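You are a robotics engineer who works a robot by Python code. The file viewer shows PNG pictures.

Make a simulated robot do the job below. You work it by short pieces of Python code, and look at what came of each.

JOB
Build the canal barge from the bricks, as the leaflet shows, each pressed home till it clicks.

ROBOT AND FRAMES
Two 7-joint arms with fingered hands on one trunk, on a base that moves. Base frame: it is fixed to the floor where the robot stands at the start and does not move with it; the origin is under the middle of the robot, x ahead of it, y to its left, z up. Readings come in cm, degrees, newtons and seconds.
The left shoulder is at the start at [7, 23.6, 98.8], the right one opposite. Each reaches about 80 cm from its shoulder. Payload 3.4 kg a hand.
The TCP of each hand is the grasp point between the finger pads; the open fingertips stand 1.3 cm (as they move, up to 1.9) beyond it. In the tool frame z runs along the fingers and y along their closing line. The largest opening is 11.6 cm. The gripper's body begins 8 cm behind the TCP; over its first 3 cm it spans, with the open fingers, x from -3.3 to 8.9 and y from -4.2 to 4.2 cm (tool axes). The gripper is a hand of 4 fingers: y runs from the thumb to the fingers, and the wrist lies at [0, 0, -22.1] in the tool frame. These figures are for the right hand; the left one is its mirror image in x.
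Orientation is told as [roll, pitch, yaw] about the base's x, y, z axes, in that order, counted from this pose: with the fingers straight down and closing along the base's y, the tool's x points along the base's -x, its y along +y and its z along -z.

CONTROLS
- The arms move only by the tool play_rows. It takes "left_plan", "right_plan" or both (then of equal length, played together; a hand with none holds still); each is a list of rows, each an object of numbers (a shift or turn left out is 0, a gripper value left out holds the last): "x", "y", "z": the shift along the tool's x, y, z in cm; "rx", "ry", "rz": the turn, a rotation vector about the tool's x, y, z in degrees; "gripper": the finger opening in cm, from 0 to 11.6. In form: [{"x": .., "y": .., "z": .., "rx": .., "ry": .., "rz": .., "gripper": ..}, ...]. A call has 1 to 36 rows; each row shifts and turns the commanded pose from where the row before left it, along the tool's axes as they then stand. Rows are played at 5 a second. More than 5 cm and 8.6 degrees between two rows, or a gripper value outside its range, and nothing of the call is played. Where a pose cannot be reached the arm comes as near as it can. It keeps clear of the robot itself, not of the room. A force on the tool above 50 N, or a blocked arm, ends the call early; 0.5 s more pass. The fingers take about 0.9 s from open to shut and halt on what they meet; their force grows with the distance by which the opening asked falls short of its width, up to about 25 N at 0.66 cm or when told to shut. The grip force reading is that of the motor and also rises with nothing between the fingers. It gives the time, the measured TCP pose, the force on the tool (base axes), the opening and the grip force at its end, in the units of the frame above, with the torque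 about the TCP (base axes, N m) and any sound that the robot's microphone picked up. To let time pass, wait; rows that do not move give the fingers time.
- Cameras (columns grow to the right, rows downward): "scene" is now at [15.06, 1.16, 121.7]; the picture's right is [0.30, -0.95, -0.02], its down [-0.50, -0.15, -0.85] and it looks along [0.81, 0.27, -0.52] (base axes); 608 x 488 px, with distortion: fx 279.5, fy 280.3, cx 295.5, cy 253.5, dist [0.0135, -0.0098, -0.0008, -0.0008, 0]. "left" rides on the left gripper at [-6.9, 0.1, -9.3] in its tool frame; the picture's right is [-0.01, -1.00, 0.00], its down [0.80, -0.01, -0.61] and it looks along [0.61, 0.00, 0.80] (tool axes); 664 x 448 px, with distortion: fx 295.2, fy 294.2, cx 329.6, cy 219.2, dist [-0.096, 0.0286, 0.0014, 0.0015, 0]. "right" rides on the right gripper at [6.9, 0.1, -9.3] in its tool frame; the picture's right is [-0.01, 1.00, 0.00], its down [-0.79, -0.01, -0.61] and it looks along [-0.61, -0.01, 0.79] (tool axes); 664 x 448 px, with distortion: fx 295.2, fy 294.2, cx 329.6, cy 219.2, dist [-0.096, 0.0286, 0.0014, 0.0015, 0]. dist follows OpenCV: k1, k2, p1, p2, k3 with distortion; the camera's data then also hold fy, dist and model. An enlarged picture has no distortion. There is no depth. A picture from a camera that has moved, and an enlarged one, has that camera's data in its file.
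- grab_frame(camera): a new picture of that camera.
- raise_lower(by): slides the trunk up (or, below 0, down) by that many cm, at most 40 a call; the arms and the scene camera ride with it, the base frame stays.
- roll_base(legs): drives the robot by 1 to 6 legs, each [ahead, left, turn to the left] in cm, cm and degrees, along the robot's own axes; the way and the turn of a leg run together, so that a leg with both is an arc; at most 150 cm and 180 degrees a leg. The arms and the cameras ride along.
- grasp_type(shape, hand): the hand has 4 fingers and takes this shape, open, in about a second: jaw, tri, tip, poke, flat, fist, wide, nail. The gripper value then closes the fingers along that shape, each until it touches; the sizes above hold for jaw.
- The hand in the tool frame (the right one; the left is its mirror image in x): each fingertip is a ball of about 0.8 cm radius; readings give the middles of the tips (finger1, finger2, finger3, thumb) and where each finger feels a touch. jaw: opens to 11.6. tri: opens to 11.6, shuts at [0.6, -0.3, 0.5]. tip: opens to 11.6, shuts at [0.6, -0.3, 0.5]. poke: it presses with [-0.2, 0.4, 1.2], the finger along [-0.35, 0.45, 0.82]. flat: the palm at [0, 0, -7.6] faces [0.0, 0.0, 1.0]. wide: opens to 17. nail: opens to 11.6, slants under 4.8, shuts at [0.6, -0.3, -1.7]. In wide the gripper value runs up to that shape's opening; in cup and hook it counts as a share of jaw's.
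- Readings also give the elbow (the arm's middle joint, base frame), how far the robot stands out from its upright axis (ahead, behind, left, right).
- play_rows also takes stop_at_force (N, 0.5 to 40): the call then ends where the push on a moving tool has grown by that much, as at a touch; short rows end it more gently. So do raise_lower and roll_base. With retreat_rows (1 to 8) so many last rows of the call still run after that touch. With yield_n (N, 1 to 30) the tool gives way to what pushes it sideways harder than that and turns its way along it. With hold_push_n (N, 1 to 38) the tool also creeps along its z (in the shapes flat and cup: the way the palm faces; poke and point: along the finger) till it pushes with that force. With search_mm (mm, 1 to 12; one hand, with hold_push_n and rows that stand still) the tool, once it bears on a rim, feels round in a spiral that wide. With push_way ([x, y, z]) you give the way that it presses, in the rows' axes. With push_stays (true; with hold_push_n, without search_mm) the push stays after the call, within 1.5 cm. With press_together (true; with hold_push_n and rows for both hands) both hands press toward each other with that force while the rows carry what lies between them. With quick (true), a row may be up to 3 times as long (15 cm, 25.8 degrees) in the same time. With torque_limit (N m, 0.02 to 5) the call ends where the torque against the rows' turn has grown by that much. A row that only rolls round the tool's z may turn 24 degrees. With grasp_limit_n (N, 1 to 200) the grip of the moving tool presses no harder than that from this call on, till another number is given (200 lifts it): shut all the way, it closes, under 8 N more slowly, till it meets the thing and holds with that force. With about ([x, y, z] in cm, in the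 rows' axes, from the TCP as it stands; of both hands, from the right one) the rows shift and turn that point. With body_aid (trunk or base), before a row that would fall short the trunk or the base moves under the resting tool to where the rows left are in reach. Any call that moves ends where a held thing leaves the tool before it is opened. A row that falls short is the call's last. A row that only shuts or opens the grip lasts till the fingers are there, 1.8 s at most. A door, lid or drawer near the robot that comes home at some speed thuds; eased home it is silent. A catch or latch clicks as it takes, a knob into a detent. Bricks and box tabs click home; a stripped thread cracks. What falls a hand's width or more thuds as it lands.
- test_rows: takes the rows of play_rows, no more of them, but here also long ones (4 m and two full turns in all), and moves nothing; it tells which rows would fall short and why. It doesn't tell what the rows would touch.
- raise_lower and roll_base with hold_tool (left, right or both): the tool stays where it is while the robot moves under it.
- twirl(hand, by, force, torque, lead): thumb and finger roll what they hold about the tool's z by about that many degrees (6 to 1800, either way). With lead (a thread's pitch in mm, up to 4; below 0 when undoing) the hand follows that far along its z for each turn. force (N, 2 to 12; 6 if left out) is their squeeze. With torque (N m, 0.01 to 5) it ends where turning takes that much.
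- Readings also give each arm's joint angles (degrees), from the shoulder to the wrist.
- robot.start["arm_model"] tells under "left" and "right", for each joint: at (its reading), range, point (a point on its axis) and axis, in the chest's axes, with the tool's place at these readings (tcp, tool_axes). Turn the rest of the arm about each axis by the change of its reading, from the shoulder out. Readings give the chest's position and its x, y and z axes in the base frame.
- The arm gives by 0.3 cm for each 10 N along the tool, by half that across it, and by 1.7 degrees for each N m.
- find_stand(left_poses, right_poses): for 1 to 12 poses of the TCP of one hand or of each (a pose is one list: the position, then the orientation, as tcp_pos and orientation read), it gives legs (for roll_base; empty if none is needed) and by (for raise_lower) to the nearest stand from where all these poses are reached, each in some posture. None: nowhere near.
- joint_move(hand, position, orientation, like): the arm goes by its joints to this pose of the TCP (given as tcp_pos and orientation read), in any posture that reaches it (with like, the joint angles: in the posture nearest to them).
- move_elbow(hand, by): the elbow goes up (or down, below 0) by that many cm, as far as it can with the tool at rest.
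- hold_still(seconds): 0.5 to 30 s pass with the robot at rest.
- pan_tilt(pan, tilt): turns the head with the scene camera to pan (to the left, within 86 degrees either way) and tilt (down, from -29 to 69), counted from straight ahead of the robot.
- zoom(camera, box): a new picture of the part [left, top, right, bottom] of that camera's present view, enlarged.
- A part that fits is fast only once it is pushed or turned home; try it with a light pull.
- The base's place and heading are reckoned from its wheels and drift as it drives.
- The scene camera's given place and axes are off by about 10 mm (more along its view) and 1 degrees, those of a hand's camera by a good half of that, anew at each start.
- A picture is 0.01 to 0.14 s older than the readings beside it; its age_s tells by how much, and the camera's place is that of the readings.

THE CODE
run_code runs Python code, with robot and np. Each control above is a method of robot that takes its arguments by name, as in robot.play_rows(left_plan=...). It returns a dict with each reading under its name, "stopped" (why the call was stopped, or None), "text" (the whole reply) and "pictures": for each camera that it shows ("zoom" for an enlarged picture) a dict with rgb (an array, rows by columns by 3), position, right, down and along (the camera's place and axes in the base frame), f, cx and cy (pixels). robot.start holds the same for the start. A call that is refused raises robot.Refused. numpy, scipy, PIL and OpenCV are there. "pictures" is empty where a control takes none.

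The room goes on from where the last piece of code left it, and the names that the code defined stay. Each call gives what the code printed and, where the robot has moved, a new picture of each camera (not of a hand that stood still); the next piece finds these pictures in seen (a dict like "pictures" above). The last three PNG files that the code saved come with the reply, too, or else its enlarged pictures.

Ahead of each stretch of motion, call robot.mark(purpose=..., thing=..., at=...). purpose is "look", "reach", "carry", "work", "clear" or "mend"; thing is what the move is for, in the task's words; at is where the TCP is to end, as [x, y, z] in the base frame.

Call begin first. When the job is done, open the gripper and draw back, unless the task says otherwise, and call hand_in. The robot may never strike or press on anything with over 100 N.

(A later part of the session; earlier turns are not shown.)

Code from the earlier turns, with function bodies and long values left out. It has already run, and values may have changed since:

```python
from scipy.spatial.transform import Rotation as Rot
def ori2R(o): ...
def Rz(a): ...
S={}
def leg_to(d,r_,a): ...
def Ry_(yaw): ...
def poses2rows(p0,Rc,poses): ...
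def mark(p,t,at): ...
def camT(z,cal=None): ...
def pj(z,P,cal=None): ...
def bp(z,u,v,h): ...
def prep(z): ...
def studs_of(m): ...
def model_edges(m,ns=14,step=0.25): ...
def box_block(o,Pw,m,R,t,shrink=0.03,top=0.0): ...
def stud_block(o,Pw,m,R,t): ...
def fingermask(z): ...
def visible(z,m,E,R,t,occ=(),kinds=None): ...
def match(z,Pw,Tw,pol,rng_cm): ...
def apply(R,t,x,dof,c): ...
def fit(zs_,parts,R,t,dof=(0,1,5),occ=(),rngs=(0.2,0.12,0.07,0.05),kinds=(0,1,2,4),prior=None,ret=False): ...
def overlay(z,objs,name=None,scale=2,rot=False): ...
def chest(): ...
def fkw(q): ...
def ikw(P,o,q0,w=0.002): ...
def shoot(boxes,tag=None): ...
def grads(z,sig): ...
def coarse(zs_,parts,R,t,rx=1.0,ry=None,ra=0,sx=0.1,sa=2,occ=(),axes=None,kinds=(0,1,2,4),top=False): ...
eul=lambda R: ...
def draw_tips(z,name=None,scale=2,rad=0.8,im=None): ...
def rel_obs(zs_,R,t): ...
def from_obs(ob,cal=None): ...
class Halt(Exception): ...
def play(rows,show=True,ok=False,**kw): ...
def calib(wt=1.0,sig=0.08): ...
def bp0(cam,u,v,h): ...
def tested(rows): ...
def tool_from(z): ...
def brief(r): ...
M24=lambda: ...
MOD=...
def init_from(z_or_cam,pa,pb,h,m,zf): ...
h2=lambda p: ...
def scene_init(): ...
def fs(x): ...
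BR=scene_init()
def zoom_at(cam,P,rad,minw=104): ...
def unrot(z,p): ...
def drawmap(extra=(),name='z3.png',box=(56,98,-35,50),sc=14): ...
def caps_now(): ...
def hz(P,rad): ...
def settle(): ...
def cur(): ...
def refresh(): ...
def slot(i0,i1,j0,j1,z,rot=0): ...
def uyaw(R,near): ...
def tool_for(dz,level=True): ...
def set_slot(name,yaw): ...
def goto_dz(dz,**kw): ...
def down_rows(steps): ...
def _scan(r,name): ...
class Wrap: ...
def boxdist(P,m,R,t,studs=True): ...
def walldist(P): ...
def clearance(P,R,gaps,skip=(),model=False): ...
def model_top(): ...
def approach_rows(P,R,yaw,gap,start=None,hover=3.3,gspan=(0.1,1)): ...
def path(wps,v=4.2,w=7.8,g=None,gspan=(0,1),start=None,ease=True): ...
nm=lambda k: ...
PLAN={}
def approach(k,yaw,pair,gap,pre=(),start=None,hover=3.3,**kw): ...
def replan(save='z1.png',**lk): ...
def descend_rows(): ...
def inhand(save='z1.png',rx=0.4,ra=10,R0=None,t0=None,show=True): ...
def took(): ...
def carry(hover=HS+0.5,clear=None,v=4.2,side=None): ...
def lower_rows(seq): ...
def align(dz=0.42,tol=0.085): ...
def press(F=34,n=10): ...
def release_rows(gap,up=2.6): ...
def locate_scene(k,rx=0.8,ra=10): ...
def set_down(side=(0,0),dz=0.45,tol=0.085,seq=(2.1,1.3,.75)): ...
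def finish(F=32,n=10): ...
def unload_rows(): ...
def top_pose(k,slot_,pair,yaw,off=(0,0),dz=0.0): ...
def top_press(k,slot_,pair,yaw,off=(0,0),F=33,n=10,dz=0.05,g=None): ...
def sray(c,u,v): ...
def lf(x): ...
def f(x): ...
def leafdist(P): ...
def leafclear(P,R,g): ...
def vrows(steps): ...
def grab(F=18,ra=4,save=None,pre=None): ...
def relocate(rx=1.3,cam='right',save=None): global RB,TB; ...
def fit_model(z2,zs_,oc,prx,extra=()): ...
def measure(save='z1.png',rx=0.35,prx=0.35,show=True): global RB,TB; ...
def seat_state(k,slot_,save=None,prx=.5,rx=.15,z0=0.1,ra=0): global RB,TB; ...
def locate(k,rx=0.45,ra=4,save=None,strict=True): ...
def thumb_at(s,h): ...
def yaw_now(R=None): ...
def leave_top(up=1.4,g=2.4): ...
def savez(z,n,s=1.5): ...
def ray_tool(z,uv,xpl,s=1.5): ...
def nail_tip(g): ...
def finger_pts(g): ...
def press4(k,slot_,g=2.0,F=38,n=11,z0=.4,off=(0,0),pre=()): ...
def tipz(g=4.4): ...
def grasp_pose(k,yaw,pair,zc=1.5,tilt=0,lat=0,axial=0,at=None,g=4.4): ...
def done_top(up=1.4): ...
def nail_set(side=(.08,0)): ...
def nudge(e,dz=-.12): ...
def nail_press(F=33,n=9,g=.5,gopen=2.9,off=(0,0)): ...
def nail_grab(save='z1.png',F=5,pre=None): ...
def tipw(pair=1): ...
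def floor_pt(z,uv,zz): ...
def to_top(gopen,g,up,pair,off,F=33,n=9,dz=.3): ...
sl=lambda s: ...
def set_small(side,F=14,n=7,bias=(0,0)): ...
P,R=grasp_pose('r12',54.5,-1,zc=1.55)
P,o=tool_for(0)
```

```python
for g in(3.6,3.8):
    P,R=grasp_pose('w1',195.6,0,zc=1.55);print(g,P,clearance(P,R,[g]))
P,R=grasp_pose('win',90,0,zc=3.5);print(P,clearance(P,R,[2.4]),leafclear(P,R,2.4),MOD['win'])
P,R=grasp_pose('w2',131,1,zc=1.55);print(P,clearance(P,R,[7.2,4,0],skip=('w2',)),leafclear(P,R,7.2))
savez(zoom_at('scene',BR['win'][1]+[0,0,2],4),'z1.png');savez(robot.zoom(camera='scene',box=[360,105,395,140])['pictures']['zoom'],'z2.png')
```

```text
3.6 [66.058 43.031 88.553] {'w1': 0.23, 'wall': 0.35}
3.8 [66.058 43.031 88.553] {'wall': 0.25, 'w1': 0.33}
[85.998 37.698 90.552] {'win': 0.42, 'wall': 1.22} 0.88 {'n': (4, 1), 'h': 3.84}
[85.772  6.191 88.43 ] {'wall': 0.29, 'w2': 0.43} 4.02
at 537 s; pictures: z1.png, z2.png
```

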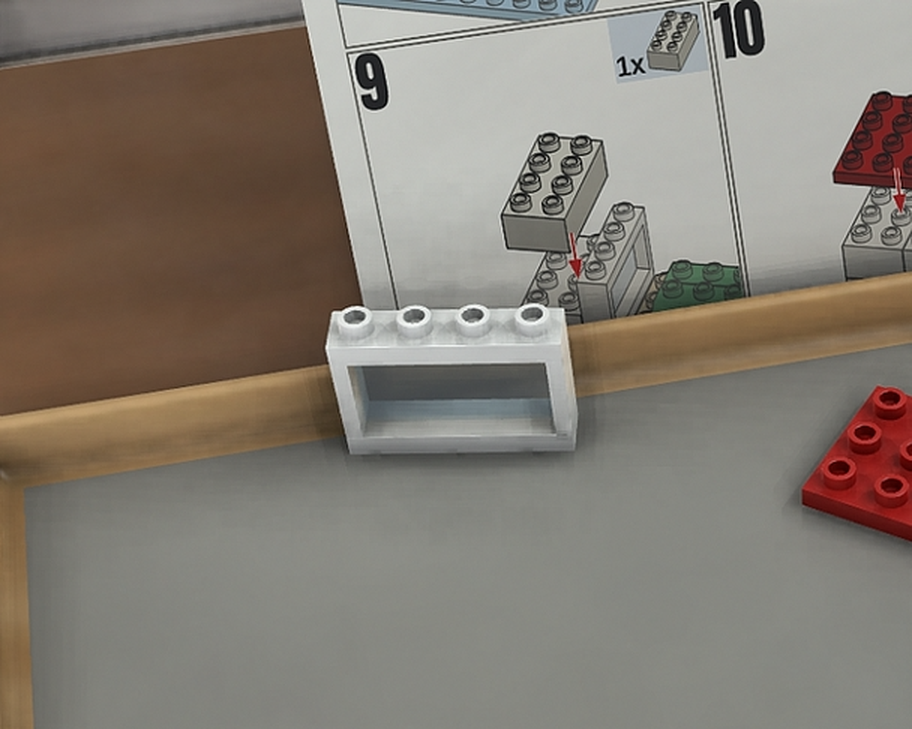

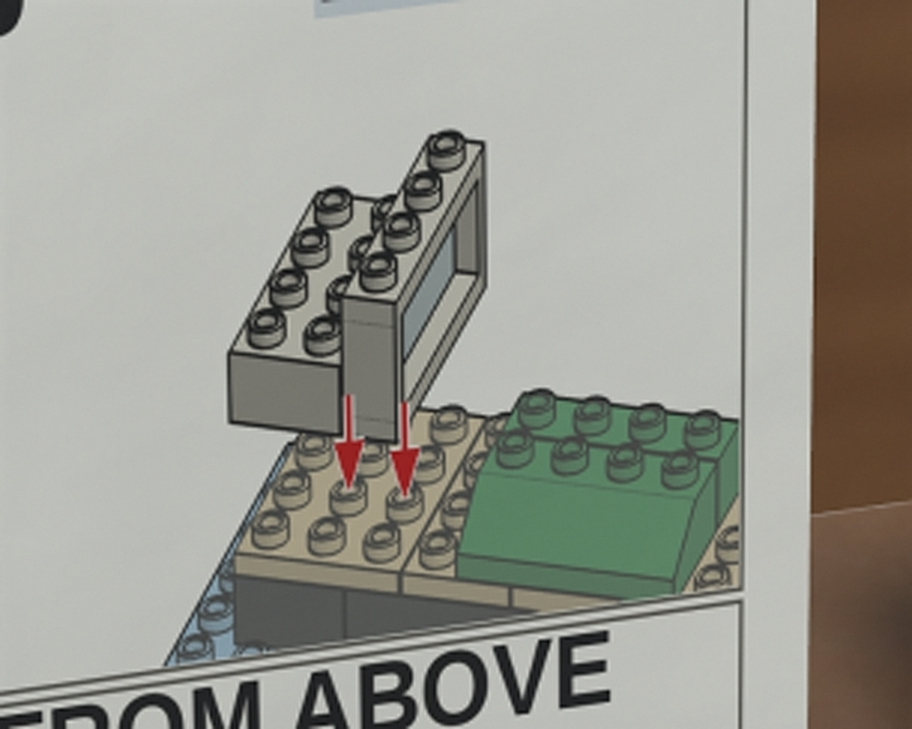

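```python
release_rows(3.9,up=2.6)
approach('w1',195.6,0,3.7,zc=1.55);replan()
```

```text
built RD 16
time_s: 539.1 | tcp_pos: [76.96, -27.97, 93.29] | orientation: [0.4, -0.5, 105.6] | force: [0.5, -0.3, 0.5] | torque: [-0.02, -0.01, -0.01] | finger_gap: 3.87 | grip_force: 0.1 | joint angles: [84.1, 109.0, -83.1, 60.6, -88.7, 92.6, -30.7]
time_s: 544.2 | tcp_pos: [66.33, 43.28, 91.92] | orientation: [0.1, 0.4, -164.5] | force: [0.0, 0.4, 0.0] | torque: [0.01, -0.03, -0.03] | finger_gap: 3.69 | grip_force: 0.1 | joint angles: [86.1, 30.2, -83.7, 93.4, -93.6, 94.4, -9.6]
located w1 [66.124 43.099 86.592] -164.31 moved [0.07 0.07 0.07] 0.89 275
clearance {'wall': 0.25, 'w1': 0.28}
at 544 s; pictures: scene, right, left, z1.png
```

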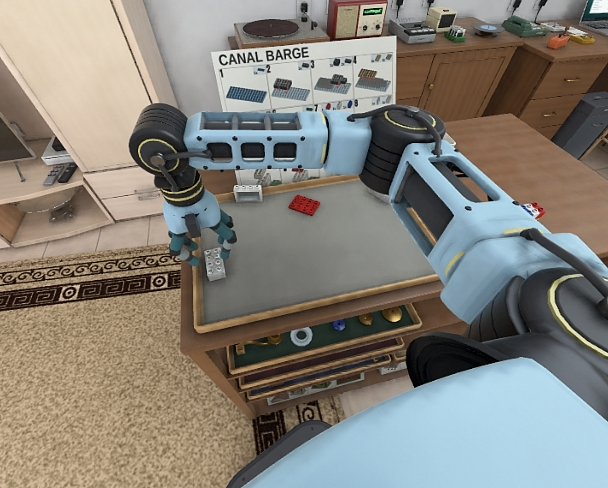

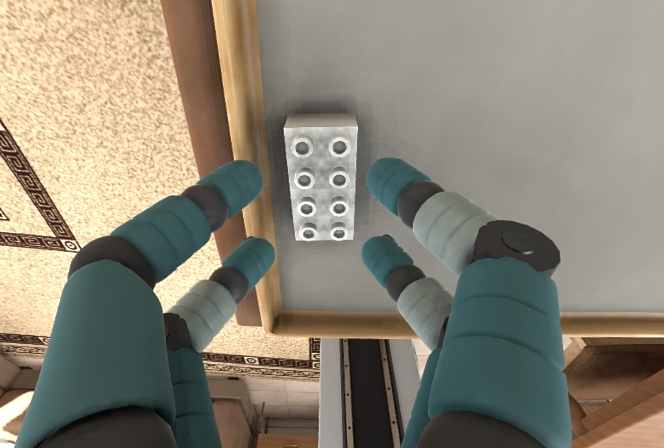

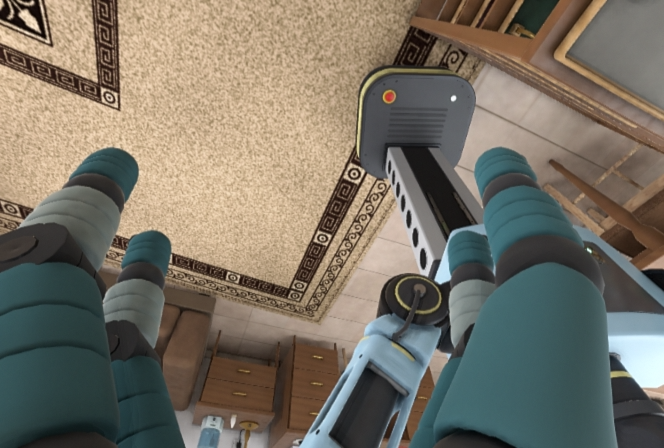

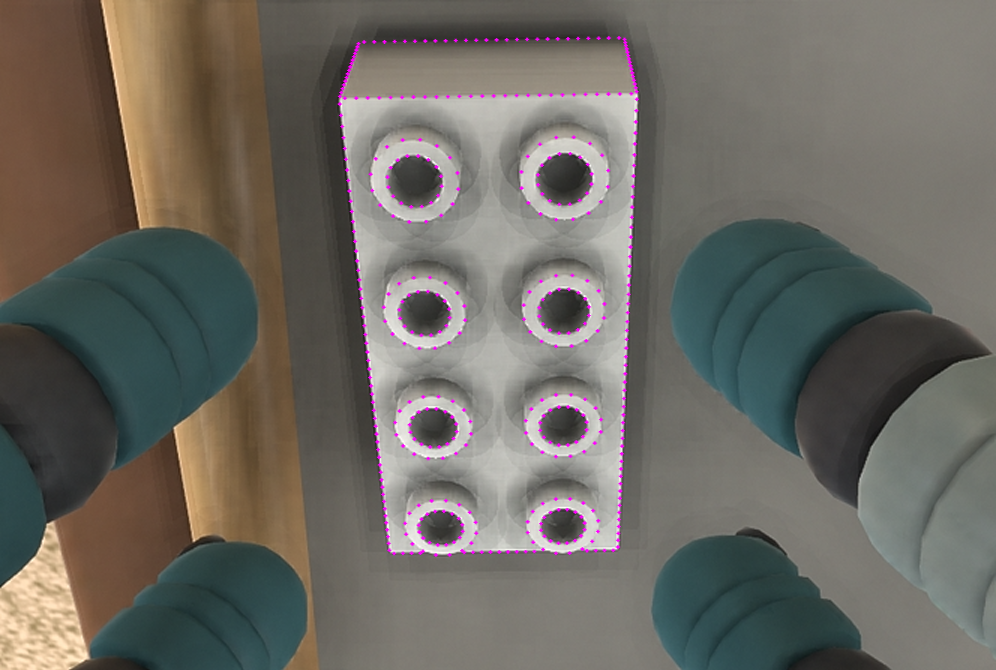

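```python
print(S['right_elbow'])
play(descend_rows()[:2],show=False);settle();c0=BR['w1'][1].copy();locate('w1',rx=.25,ra=0);PLAN['P']=PLAN['P']+(BR['w1'][1]-c0)*[1,1,.5]
p,R=cur();P,o=PLAN['P'],PLAN['o'];Rt=ori2R(o);h=p[2]-P[2]
r=play(poses2rows(p,R,[(P+[0,0,h*s_],Rt,None) for s_ in(.6,.2,0)]))
if np.linalg.norm(r['right_contact_force'])>4: raise Halt('touch')
play([dict(gripper=0)]+vrows([.12,.18,0]),grasp_limit_n=22);took()
if S['right_grip_force']<15: play([dict(gripper=0),dict()],grasp_limit_n=22)
inhand(ra=4)
```

```text
[66.32, 12.51, 111.44]
located w1 [66.172 43.111 86.579] -164.36 moved [ 0.05  0.01 -0.01] 0.91 282
time_s: 546.2 | tcp_pos: [66.05, 43.05, 88.57] | orientation: [0.0, -0.2, -164.0] | force: [-0.2, -0.4, 1.8] | torque: [0.06, 0.02, -0.01] | finger_gap: 3.66 | grip_force: 0.0 | joint angles: [82.9, 30.7, -85.5, 93.9, -95.9, 91.2, -10.2]
     {'right_touch': [None, None, None, [1.9, -3.5, 0.27]]}
time_s: 548.0 | tcp_pos: [66.18, 43.04, 88.75] | orientation: [0.0, -0.2, -163.9] | force: [0.0, -0.6, -0.2] | torque: [-0.01, -0.01, -0.01] | finger_gap: 2.75 | grip_force: 22.0 | joint angles: [83.2, 30.7, -85.3, 93.8, -95.7, 91.5, -10.2]
     {'right_touch': [[1.9, 1.69, 0.36], [-1.75, 1.56, 0.44], [-1.79, -1.52, 0.37], [1.83, -1.47, 0.38]]}
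in hand [0.05 0.1  1.92] world [66.19 42.98 86.87] [  -0.62    0.06 -164.99] fit 0.86 230 tips [[1.96, 2.27, 0.34], [-1.88, 2.12, 0.39], [-1.93, -1.99, 0.32], [1.84, -1.89, 0.51]]
at 548 s; pictures: scene, right, z1.png
```

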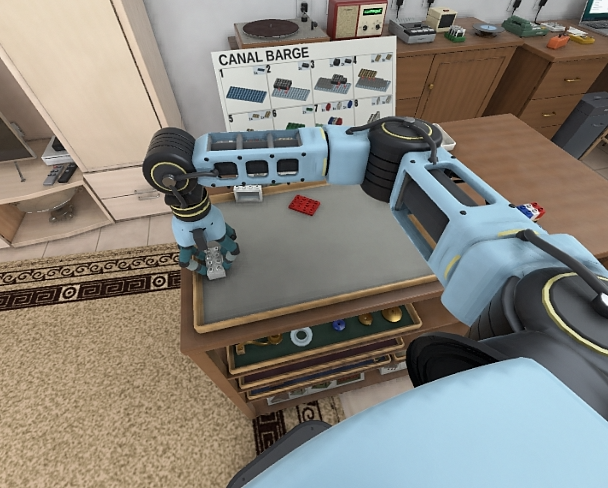

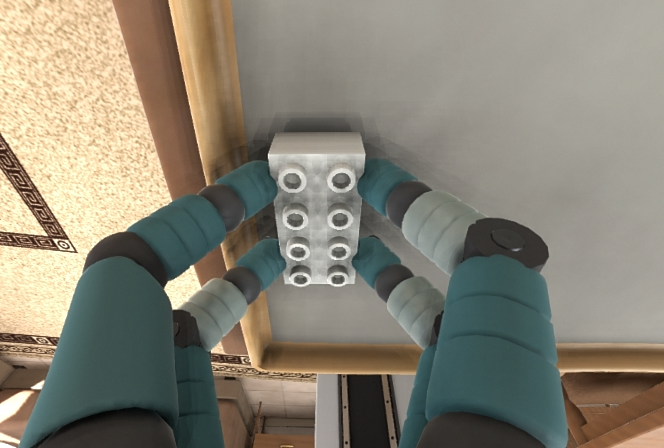

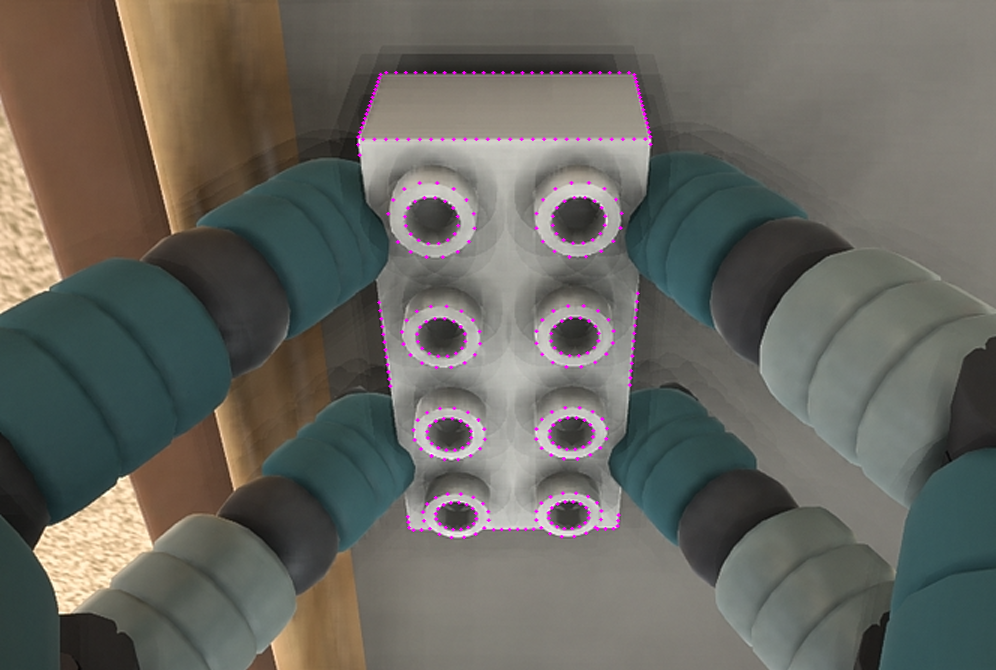

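```python
set_slot('W1',196);P,o=tool_for(0);print(P,o,clearance(P,ori2R(o),[2.8,3.9],model=True))
carry(hover=1.5,clear=91.3)
inhand(save=None,ra=2);relocate(1.1);measure()
```

```text
[72.049 -9.486 91.091] [  0.902  -0.283 196.106] {'built7': 0.26, 'built8': 0.64, 'built2': 0.9, 'built1': 0.91}
time_s: 552.9 | tcp_pos: [71.85, -9.41, 92.54] | orientation: [0.4, -0.2, -163.9] | force: [-0.7, -0.1, 0.4] | torque: [0.0, 0.03, -0.02] | finger_gap: 2.75 | grip_force: 21.8 | joint angles: [85.3, 121.3, -84.8, 111.9, -87.9, 90.6, -82.3]
     {'right_touch': [[1.91, 1.68, 0.4], [-1.83, 1.55, 0.48], [-1.87, -1.45, 0.46], [1.91, -1.41, 0.49]]}
in hand [0.08 0.1  1.92] world [71.98 -9.48 90.71] [   0.04    0.13 -165.05] fit 0.89 242 tips [[1.96, 2.27, 0.34], [-1.88, 2.12, 0.39], [-1.93, -1.99, 0.32], [1.84, -1.89, 0.51]]
plate by right [ 74.44 -17.18  86.04] [  0.26  -0.06 -74.98] moved [0.22 0.15 0.03] 0.74 0.7 454
in hand [0.08 0.1  1.92] fit 0.88 240 | plate [ 74.44 -17.18  86.04] [  0.29  -0.03 -74.98] fit 0.71 578
  brick vs slot: shift [-0.069 -0.359  1.48 ] turn [-0.19 -0.01 -0.1 ]
at 553 s; pictures: scene, right, left, z1.png
```

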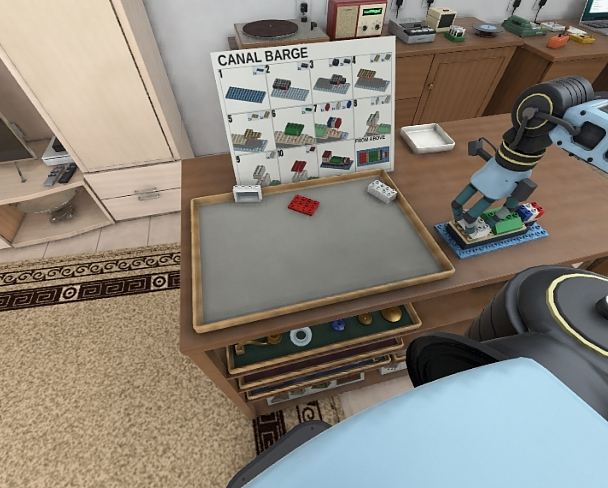

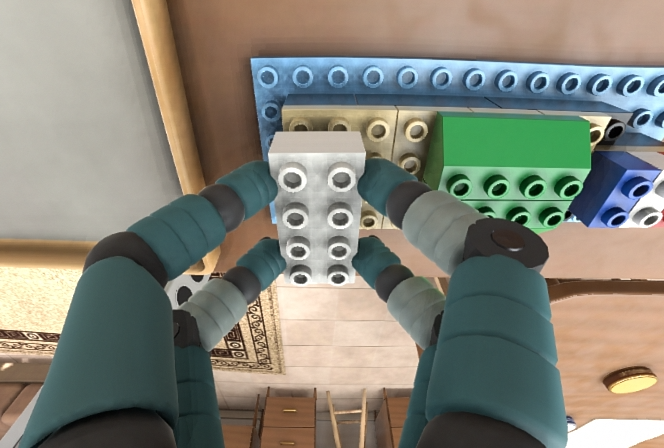

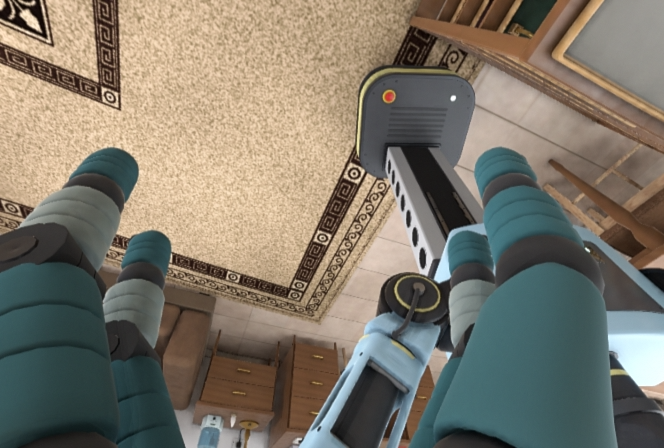

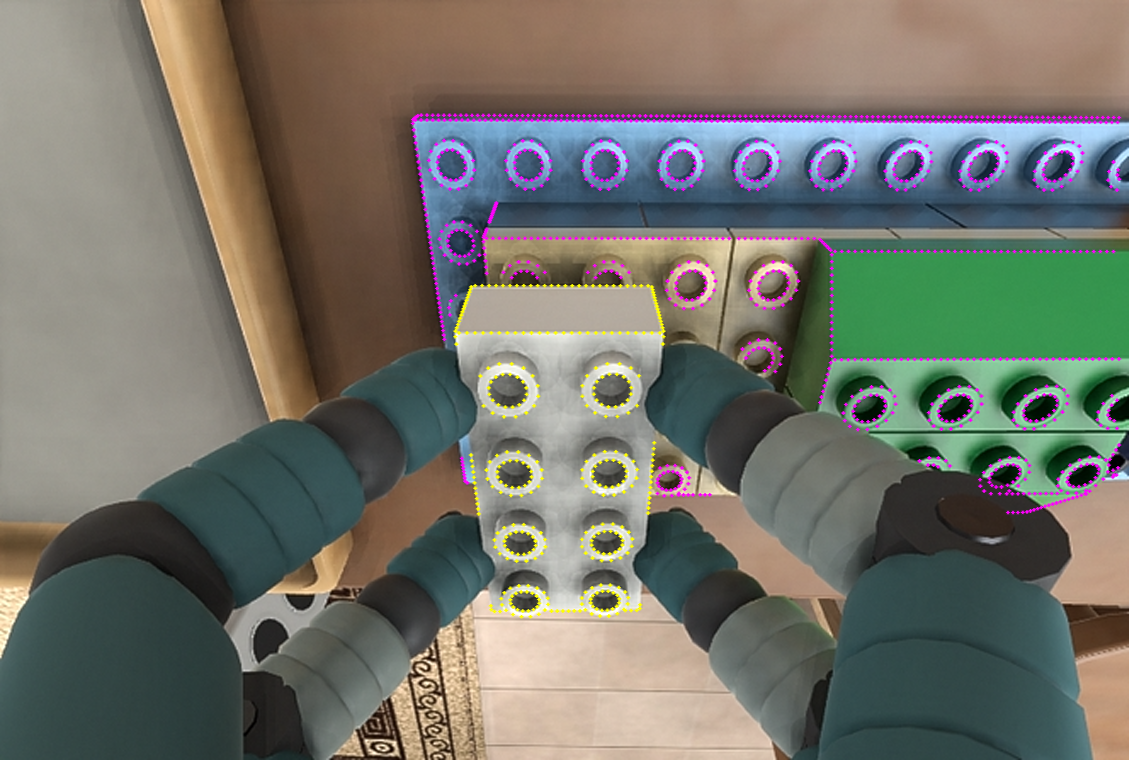

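```python
h=set_small((0,0),F=31,n=10,bias=(0,.02))
```

```text
in hand [0.08 0.1  1.92] fit 0.92 249 | plate [ 74.51 -17.2   86.11] [  0.1    0.04 -74.86] fit 0.7 483
  brick vs slot: shift [0.073 0.078 0.766] turn [ 0.18 -0.16 -0.11]
time_s: 554.4 | tcp_pos: [72.16, -9.45, 91.46] | orientation: [0.9, 0.2, -164.0] | force: [-0.4, 0.3, 0.9] | torque: [0.03, -0.05, 0.01] | finger_gap: 2.75 | grip_force: 22.3 | joint angles: [84.8, 120.8, -86.4, 111.4, -88.6, 88.2, -82.4]
     {'right_touch': [[1.92, 1.7, 0.41], [-1.78, 1.58, 0.4], [-1.89, -1.44, 0.39], [1.84, -1.4, 0.45]]}
time_s: 556.7 | tcp_pos: [72.02, -9.32, 90.78] | orientation: [1.1, 0.2, -164.0] | force: [5.7, -4.2, 30.2] | torque: [-0.12, -0.02, 0.01] | finger_gap: 2.87 | grip_force: 22.6 | joint angles: [84.0, 120.4, -87.3, 111.0, -89.0, 86.7, -82.5]
     {'right_mean force': [3.57, -2.99, 22.05], 'right_touch': [[1.88, 1.84, 0.44], [-1.75, 1.69, 0.43], [-1.86, -1.37, 0.28], [1.9, -1.37, 0.35]], 'heard': 'click'}
   tips [[1.96, 2.27, 0.34], [-1.85, 2.16, 0.4], [-1.9, -1.98, 0.25], [1.9, -1.76, 0.32]]
HEARD None click
in hand [0.09 0.17 1.77] world [72.28 -9.43 89.27] [   0.08    0.22 -165.02] fit 0.87 240 tips [[1.96, 2.27, 0.34], [-1.85, 2.16, 0.4], [-1.9, -1.98, 0.25], [1.9, -1.76, 0.32]]
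in hand [0.1  0.16 1.77] fit 0.89 243 | plate [ 74.35 -17.16  86.04] [  0.18   0.05 -74.89] fit 0.71 476
  brick vs slot: shift [-0.007  0.026  0.022] turn [ 0.07 -0.04 -0.16]
at 557 s; pictures: scene, right, left, z1.png, z2.png
```

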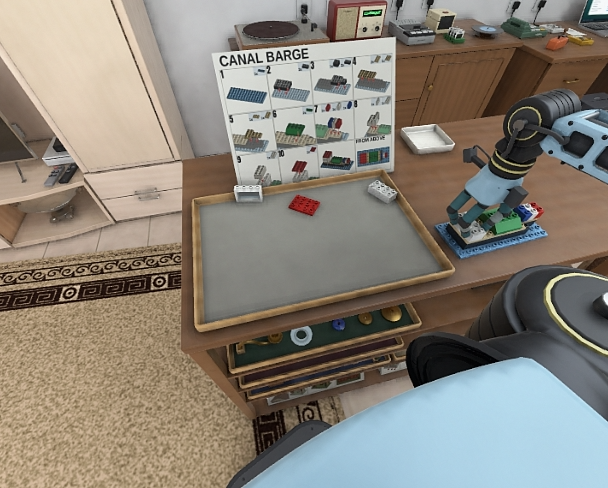

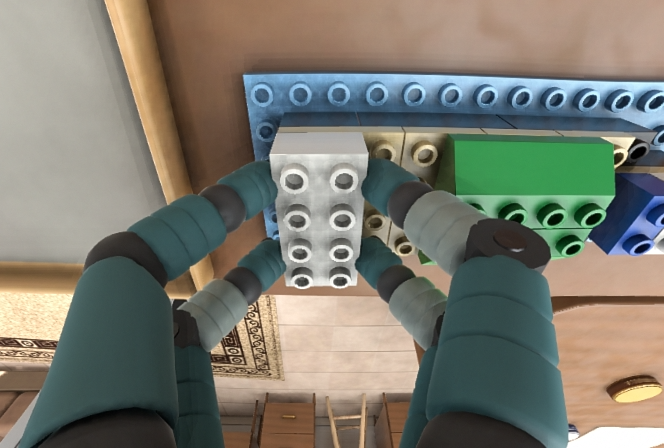

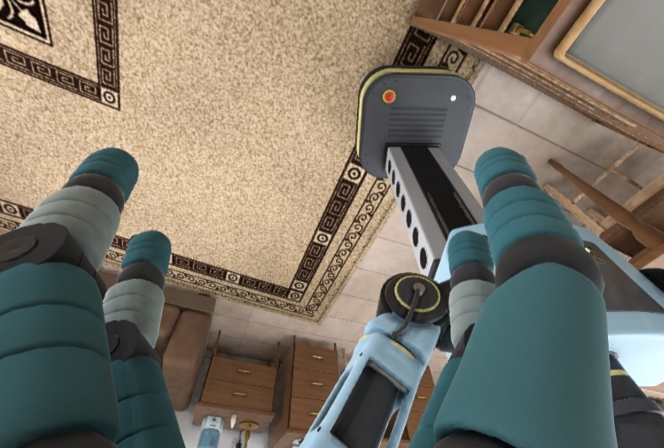

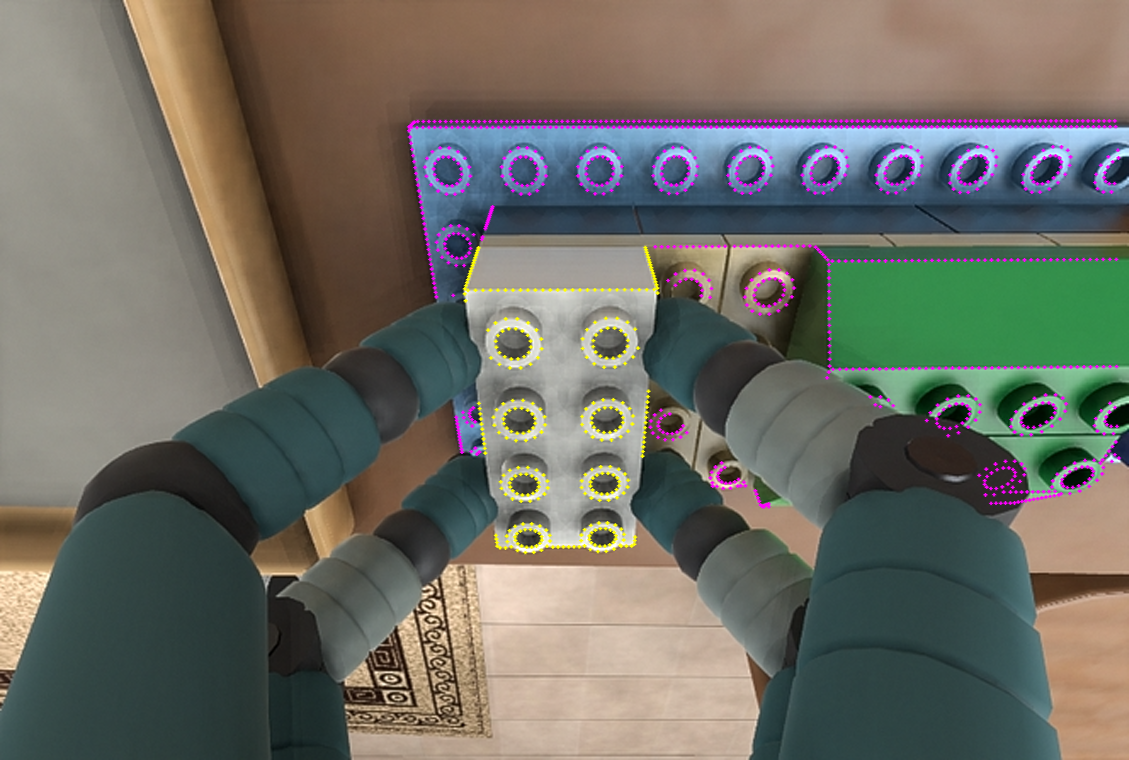

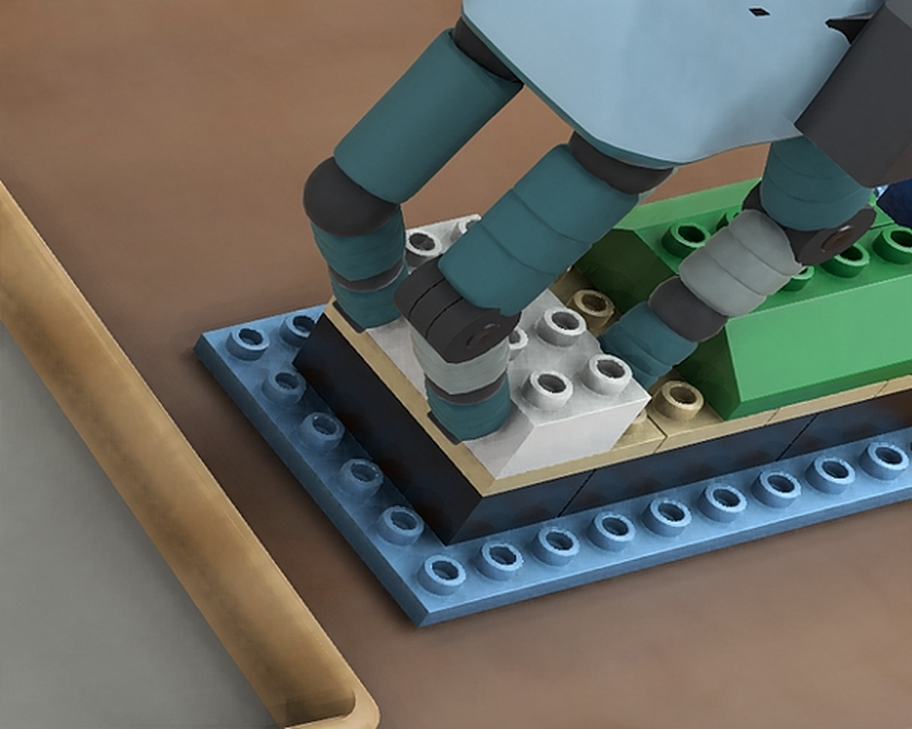

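```python
release_rows(3.9,up=2.6)
P,R=grasp_pose('win',89.8,0,zc=3.55);rows=approach_rows(P,R,89.8,2.3,hover=2.6);p,Rc=cur();lc=[]
for r_ in rows:
    p=p+Rc@[r_['x'],r_['y'],r_['z']];Rc=Rc@Rot.from_rotvec([r_['rx'],r_['ry'],r_['rz']],degrees=True).as_matrix();lc.append((round(p[2],1),leafclear(p,Rc,3.0)))
print(lc);assert min(c for _,c in lc)>1
approach('win',89.8,0,2.3,zc=3.55,hover=2.6);replan(strict=False);print(leafclear(PLAN['P'],ori2R(PLAN['o']),2.3))
```

```text
built W1 17
time_s: 558.9 | tcp_pos: [72.05, -9.37, 93.35] | orientation: [0.6, -0.3, -163.9] | force: [0.9, 0.3, 0.3] | torque: [-0.05, -0.01, 0.0] | finger_gap: 3.88 | grip_force: 0.1 | joint angles: [83.7, 120.6, -82.2, 111.0, -86.8, 91.4, -82.5]
[(np.float64(93.7), 21.69), (np.float64(94.1), 20.5), (np.float64(94.1), 19.19), (np.float64(94.1), 18.01), (np.float64(94.1), 16.94), (np.float64(94.1), 15.42), (np.float64(94.1), 13.95), (np.float64(94.1), 12.51), (np.float64(94.1), 11.08), (np.float64(94.1), 9.66), (np.float64(94.1), 8.23), (np.float64(94.0), 6.79), (np.float64(94.0), 5.18), (np.float64(93.6), 3.09), (np.float64(93.2), 1.98)]
time_s: 563.4 | tcp_pos: [85.69, 37.57, 93.42] | orientation: [0.0, 0.1, 90.0] | force: [0.5, 0.8, -0.5] | torque: [0.03, 0.01, -0.01] | finger_gap: 2.27 | grip_force: 0.1 | joint angles: [88.7, 27.0, -81.4, 49.5, -96.2, 95.3, 55.2]
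located win [85.786 37.604 86.53 ] -90.28 moved [-0.21 -0.09 -0.04] 0.82 163
clearance {'win': 0.38, 'wall': 1.23}
1.1
at 563 s; pictures: scene, right, left, z1.png
```

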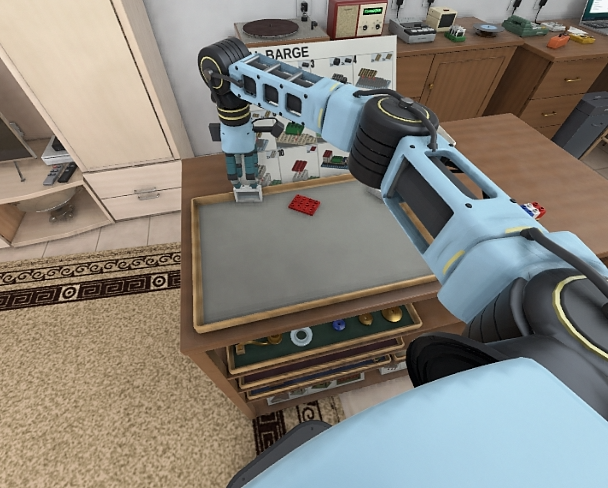

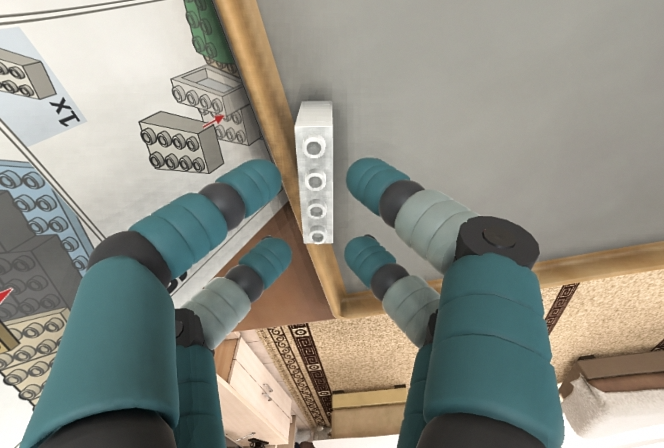

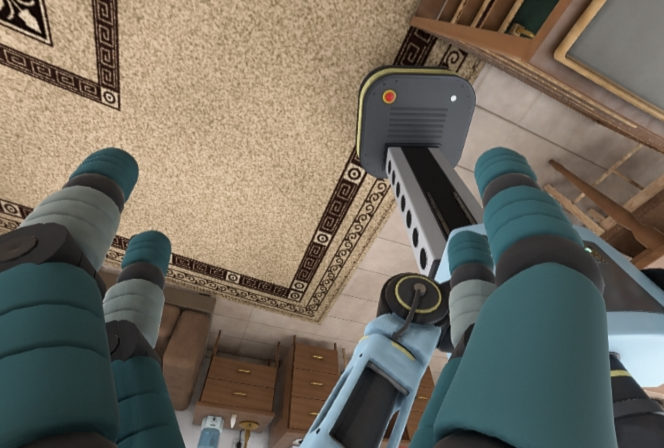

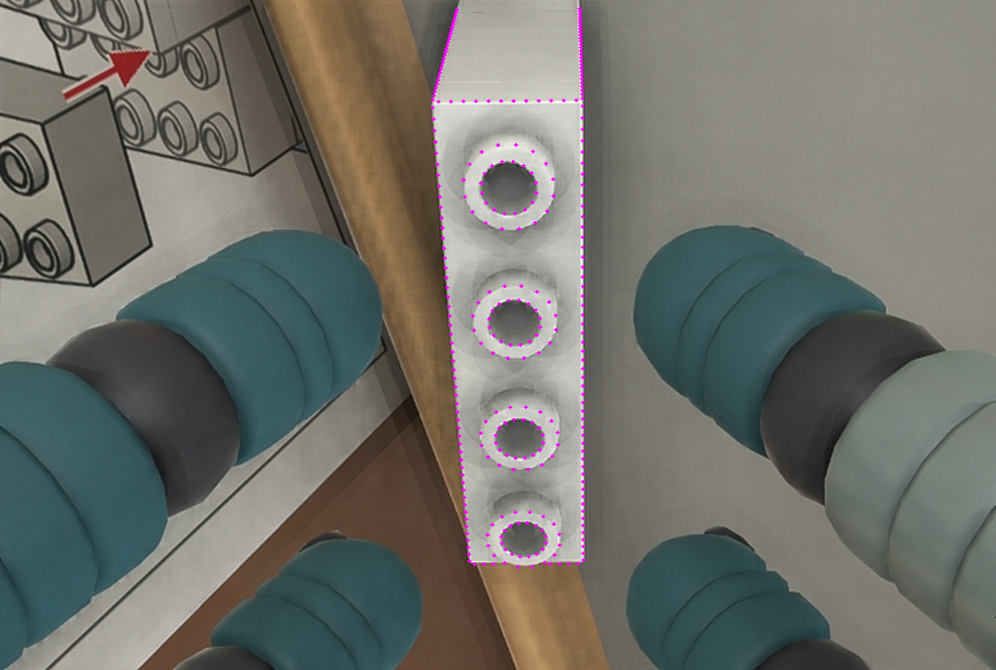

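```python
PLAN['P'][2]-=.1
grab(F=18,ra=2,save='z1.png');savez(zoom_at('scene',cur()[0]-[0,0,1],5),'z2.png')
```

```text
time_s: 566.2 | tcp_pos: [85.87, 37.85, 90.73] | orientation: [0.2, -0.2, 89.5] | force: [-0.6, -0.1, -0.7] | torque: [0.0, 0.02, 0.0] | finger_gap: 1.31 | grip_force: 17.5 | joint angles: [86.2, 26.8, -81.7, 49.2, -96.6, 92.4, 55.4]
     {'right_touch': [[1.95, 0.76, 0.44], [-1.87, 0.76, 0.48], [-1.9, -0.73, 0.39], [1.84, -0.79, 0.48]]}
in hand [0.14 0.02 3.8 ] world [85.91 37.64 86.9 ] [  0.5   -1.   -90.63] fit 0.9 154 tips [[1.86, 1.28, 0.41], [-1.95, 1.29, 0.38], [-1.86, -1.19, 0.37], [1.9, -1.18, 0.42]]
at 566 s; pictures: scene, right, z1.png, z2.png
```

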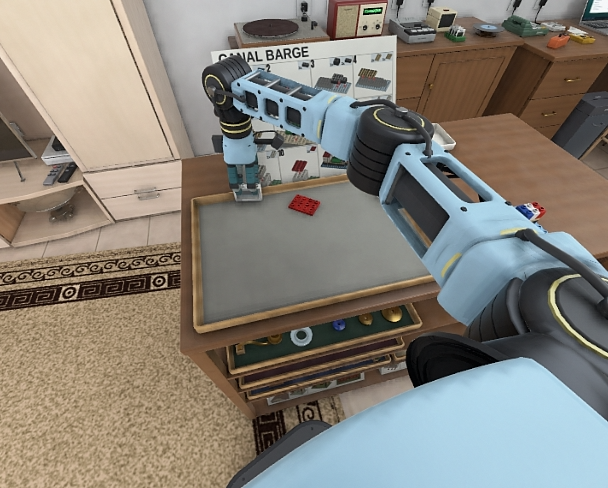

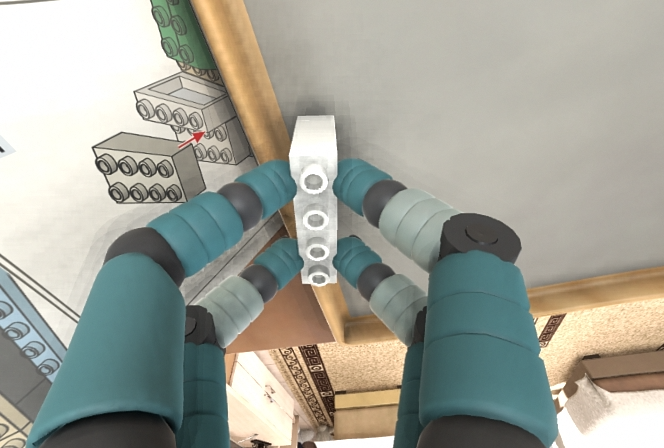

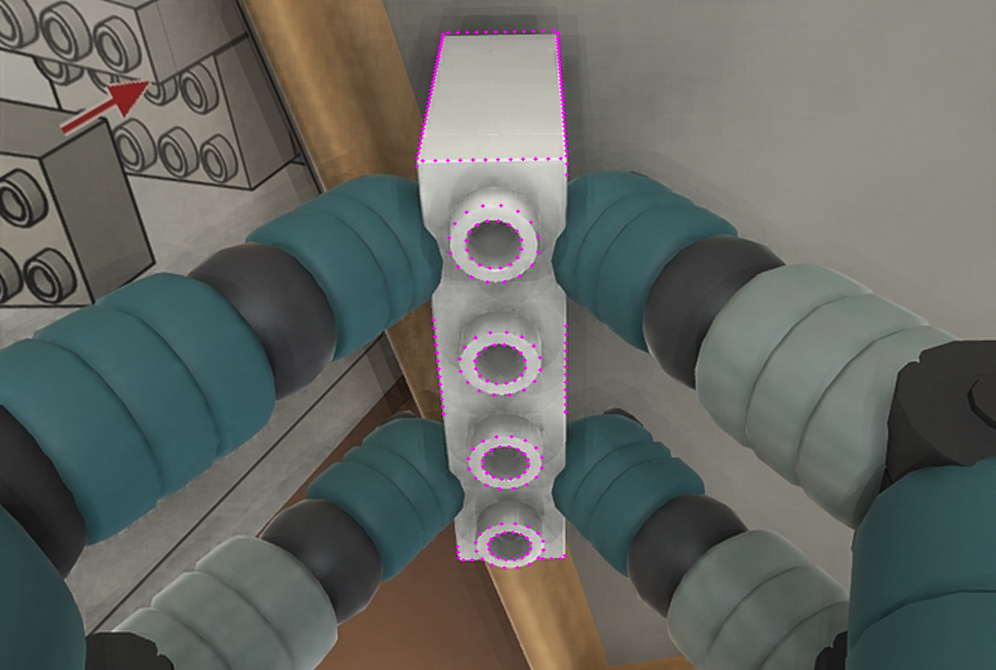

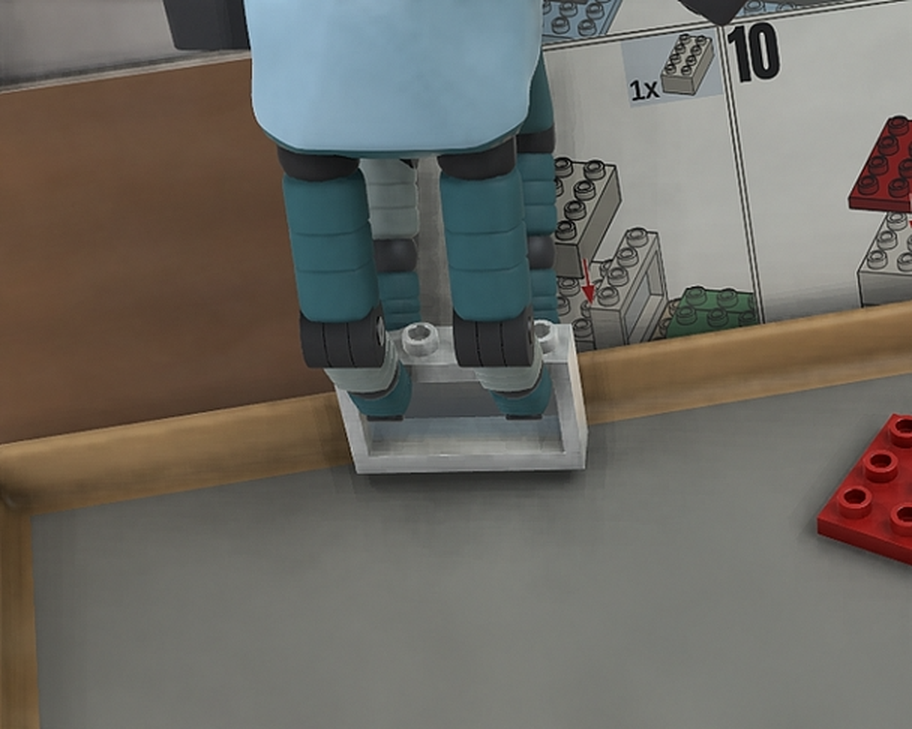

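```python
set_slot('WIN',196);P,o=tool_for(0);print(P,o,clearance(P,ori2R(o),[1.0,2.3],model=True))
carry(hover=2.7,side=(.3,0,0))
inhand(save=None,ra=2);relocate(1.1);measure()
```

```text
[ 72.804 -11.721  93.047] [  0.589  -1.145 195.156] {'built17': 0.15, 'built12': 0.68, 'built13': 0.76, 'built7': 2.06}
time_s: 570.8 | tcp_pos: [73.02, -12.36, 96.1] | orientation: [0.8, -1.1, -164.7] | force: [-0.6, 0.1, 0.4] | torque: [-0.01, -0.07, 0.01] | finger_gap: 1.34 | grip_force: 18.3 | joint angles: [87.4, 119.0, -79.3, 104.0, -87.5, 98.9, -87.2]
     {'right_touch': [[1.96, 0.81, 0.36], [-1.93, 0.78, 0.42], [-1.88, -0.79, 0.38], [1.96, -0.77, 0.42]]}
in hand [0.17 0.   3.77] world [ 73.29 -12.28  92.33] [-0.56 -0.34 15.46] fit 0.92 153 tips [[1.86, 1.28, 0.41], [-1.95, 1.29, 0.38], [-1.86, -1.19, 0.37], [1.89, -1.31, 0.46]]
plate by right [ 74.49 -17.21  85.92] [  0.18  -0.1  -74.79] moved [ 0.13 -0.05 -0.12] 0.68 0.74 594
in hand [ 0.18 -0.    3.77] fit 0.87 148 | plate [ 74.49 -17.2   85.93] [  0.18  -0.08 -74.81] fit 0.73 823
  brick vs slot: shift [0.537 0.161 3.213] turn [ 0.22 -0.43  0.22]
at 571 s; pictures: scene, right, left, z1.png
```

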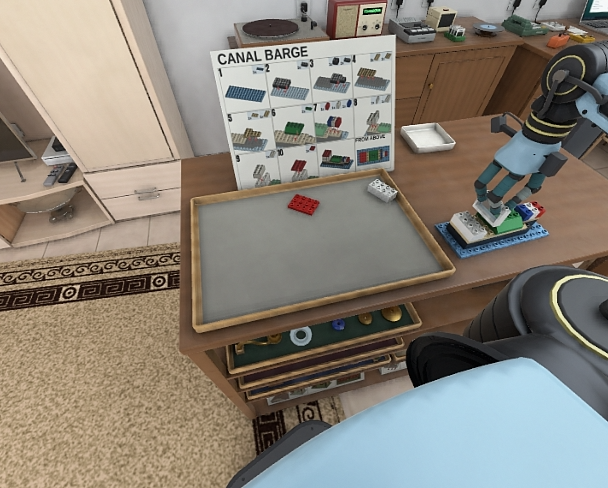

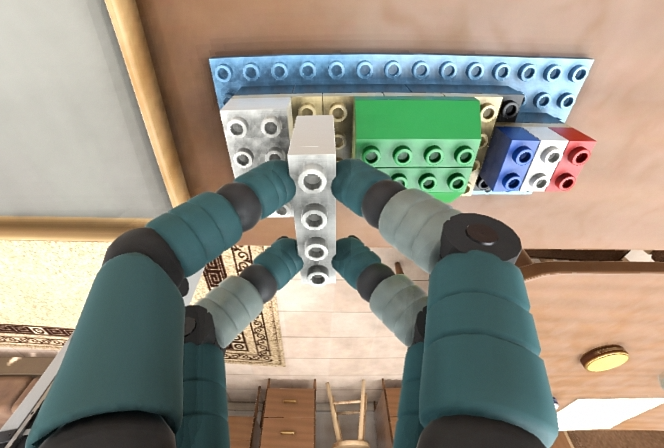

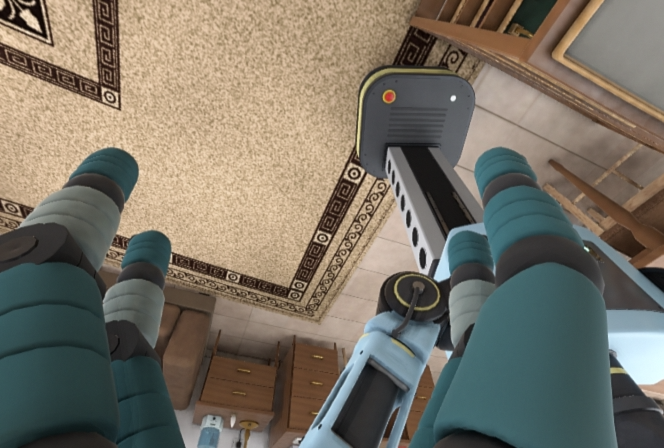

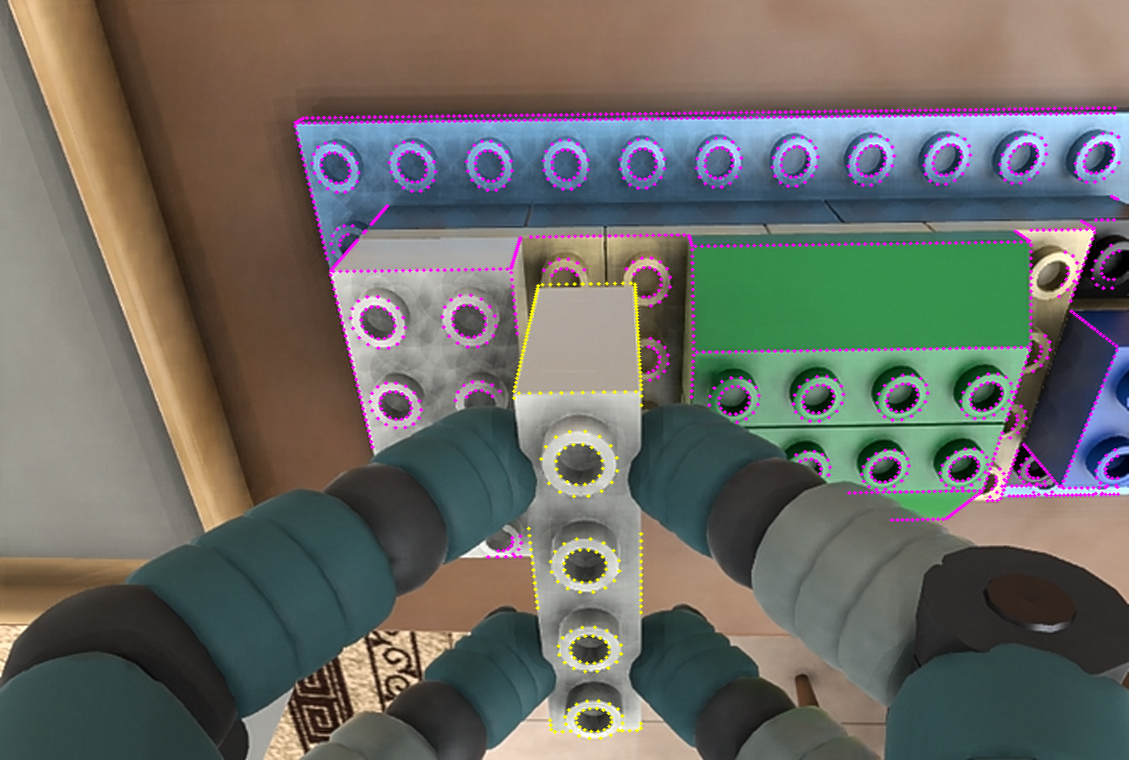

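```python
h=set_small((.22,0),F=20,n=8,bias=(0,.06))
```

```text
in hand [0.17 0.01 3.78] fit 0.92 153 | plate [ 74.29 -17.21  85.95] [  0.1   -0.04 -74.91] fit 0.7 641
  brick vs slot: shift [0.002 0.145 0.541] turn [ 0.18 -0.09  0.22]
time_s: 573.3 | tcp_pos: [72.75, -11.76, 93.4] | orientation: [0.1, -1.5, -165.2] | force: [0.7, -0.2, 0.0] | torque: [-0.01, -0.02, 0.04] | finger_gap: 1.35 | grip_force: 18.0 | joint angles: [86.2, 119.5, -83.3, 105.1, -87.4, 94.3, -86.1]
     {'right_touch': [[1.89, 0.83, 0.3], [-1.87, 0.77, 0.39], [-1.99, -0.82, 0.45], [1.89, -0.74, 0.35]]}
time_s: 575.0 | tcp_pos: [72.71, -11.75, 92.84] | orientation: [0.4, -1.1, -165.3] | force: [4.3, -1.6, 18.7] | torque: [0.01, -0.06, 0.03] | finger_gap: 1.46 | grip_force: 17.9 | joint angles: [85.7, 119.7, -84.2, 105.2, -87.7, 92.6, -86.2]
     {'right_mean force': [1.76, -1.47, 13.44], 'right_touch': [[1.91, 0.77, 0.45], [-1.86, 0.85, 0.31], [-1.93, -0.8, 0.4], [1.89, -0.76, 0.3]], 'heard': 'click'}
   tips [[1.86, 1.28, 0.41], [-1.95, 1.29, 0.38], [-1.86, -1.25, 0.38], [1.96, -1.24, 0.21]]
HEARD None click
in hand [0.2  0.06 3.62] world [ 72.9  -11.76  89.21] [-0.66 -0.43 15.12] fit 0.92 154 tips [[1.86, 1.28, 0.41], [-1.95, 1.29, 0.38], [-1.86, -1.25, 0.38], [1.96, -1.24, 0.21]]
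in hand [0.2  0.07 3.61] fit 0.91 152 | plate [ 74.32 -17.16  85.96] [  0.09   0.05 -74.69] fit 0.69 621
  brick vs slot: shift [0.021 0.072 0.06 ] turn [ 0.36 -0.77 -0.15]
at 575 s; pictures: scene, right, z1.png, z2.png
```

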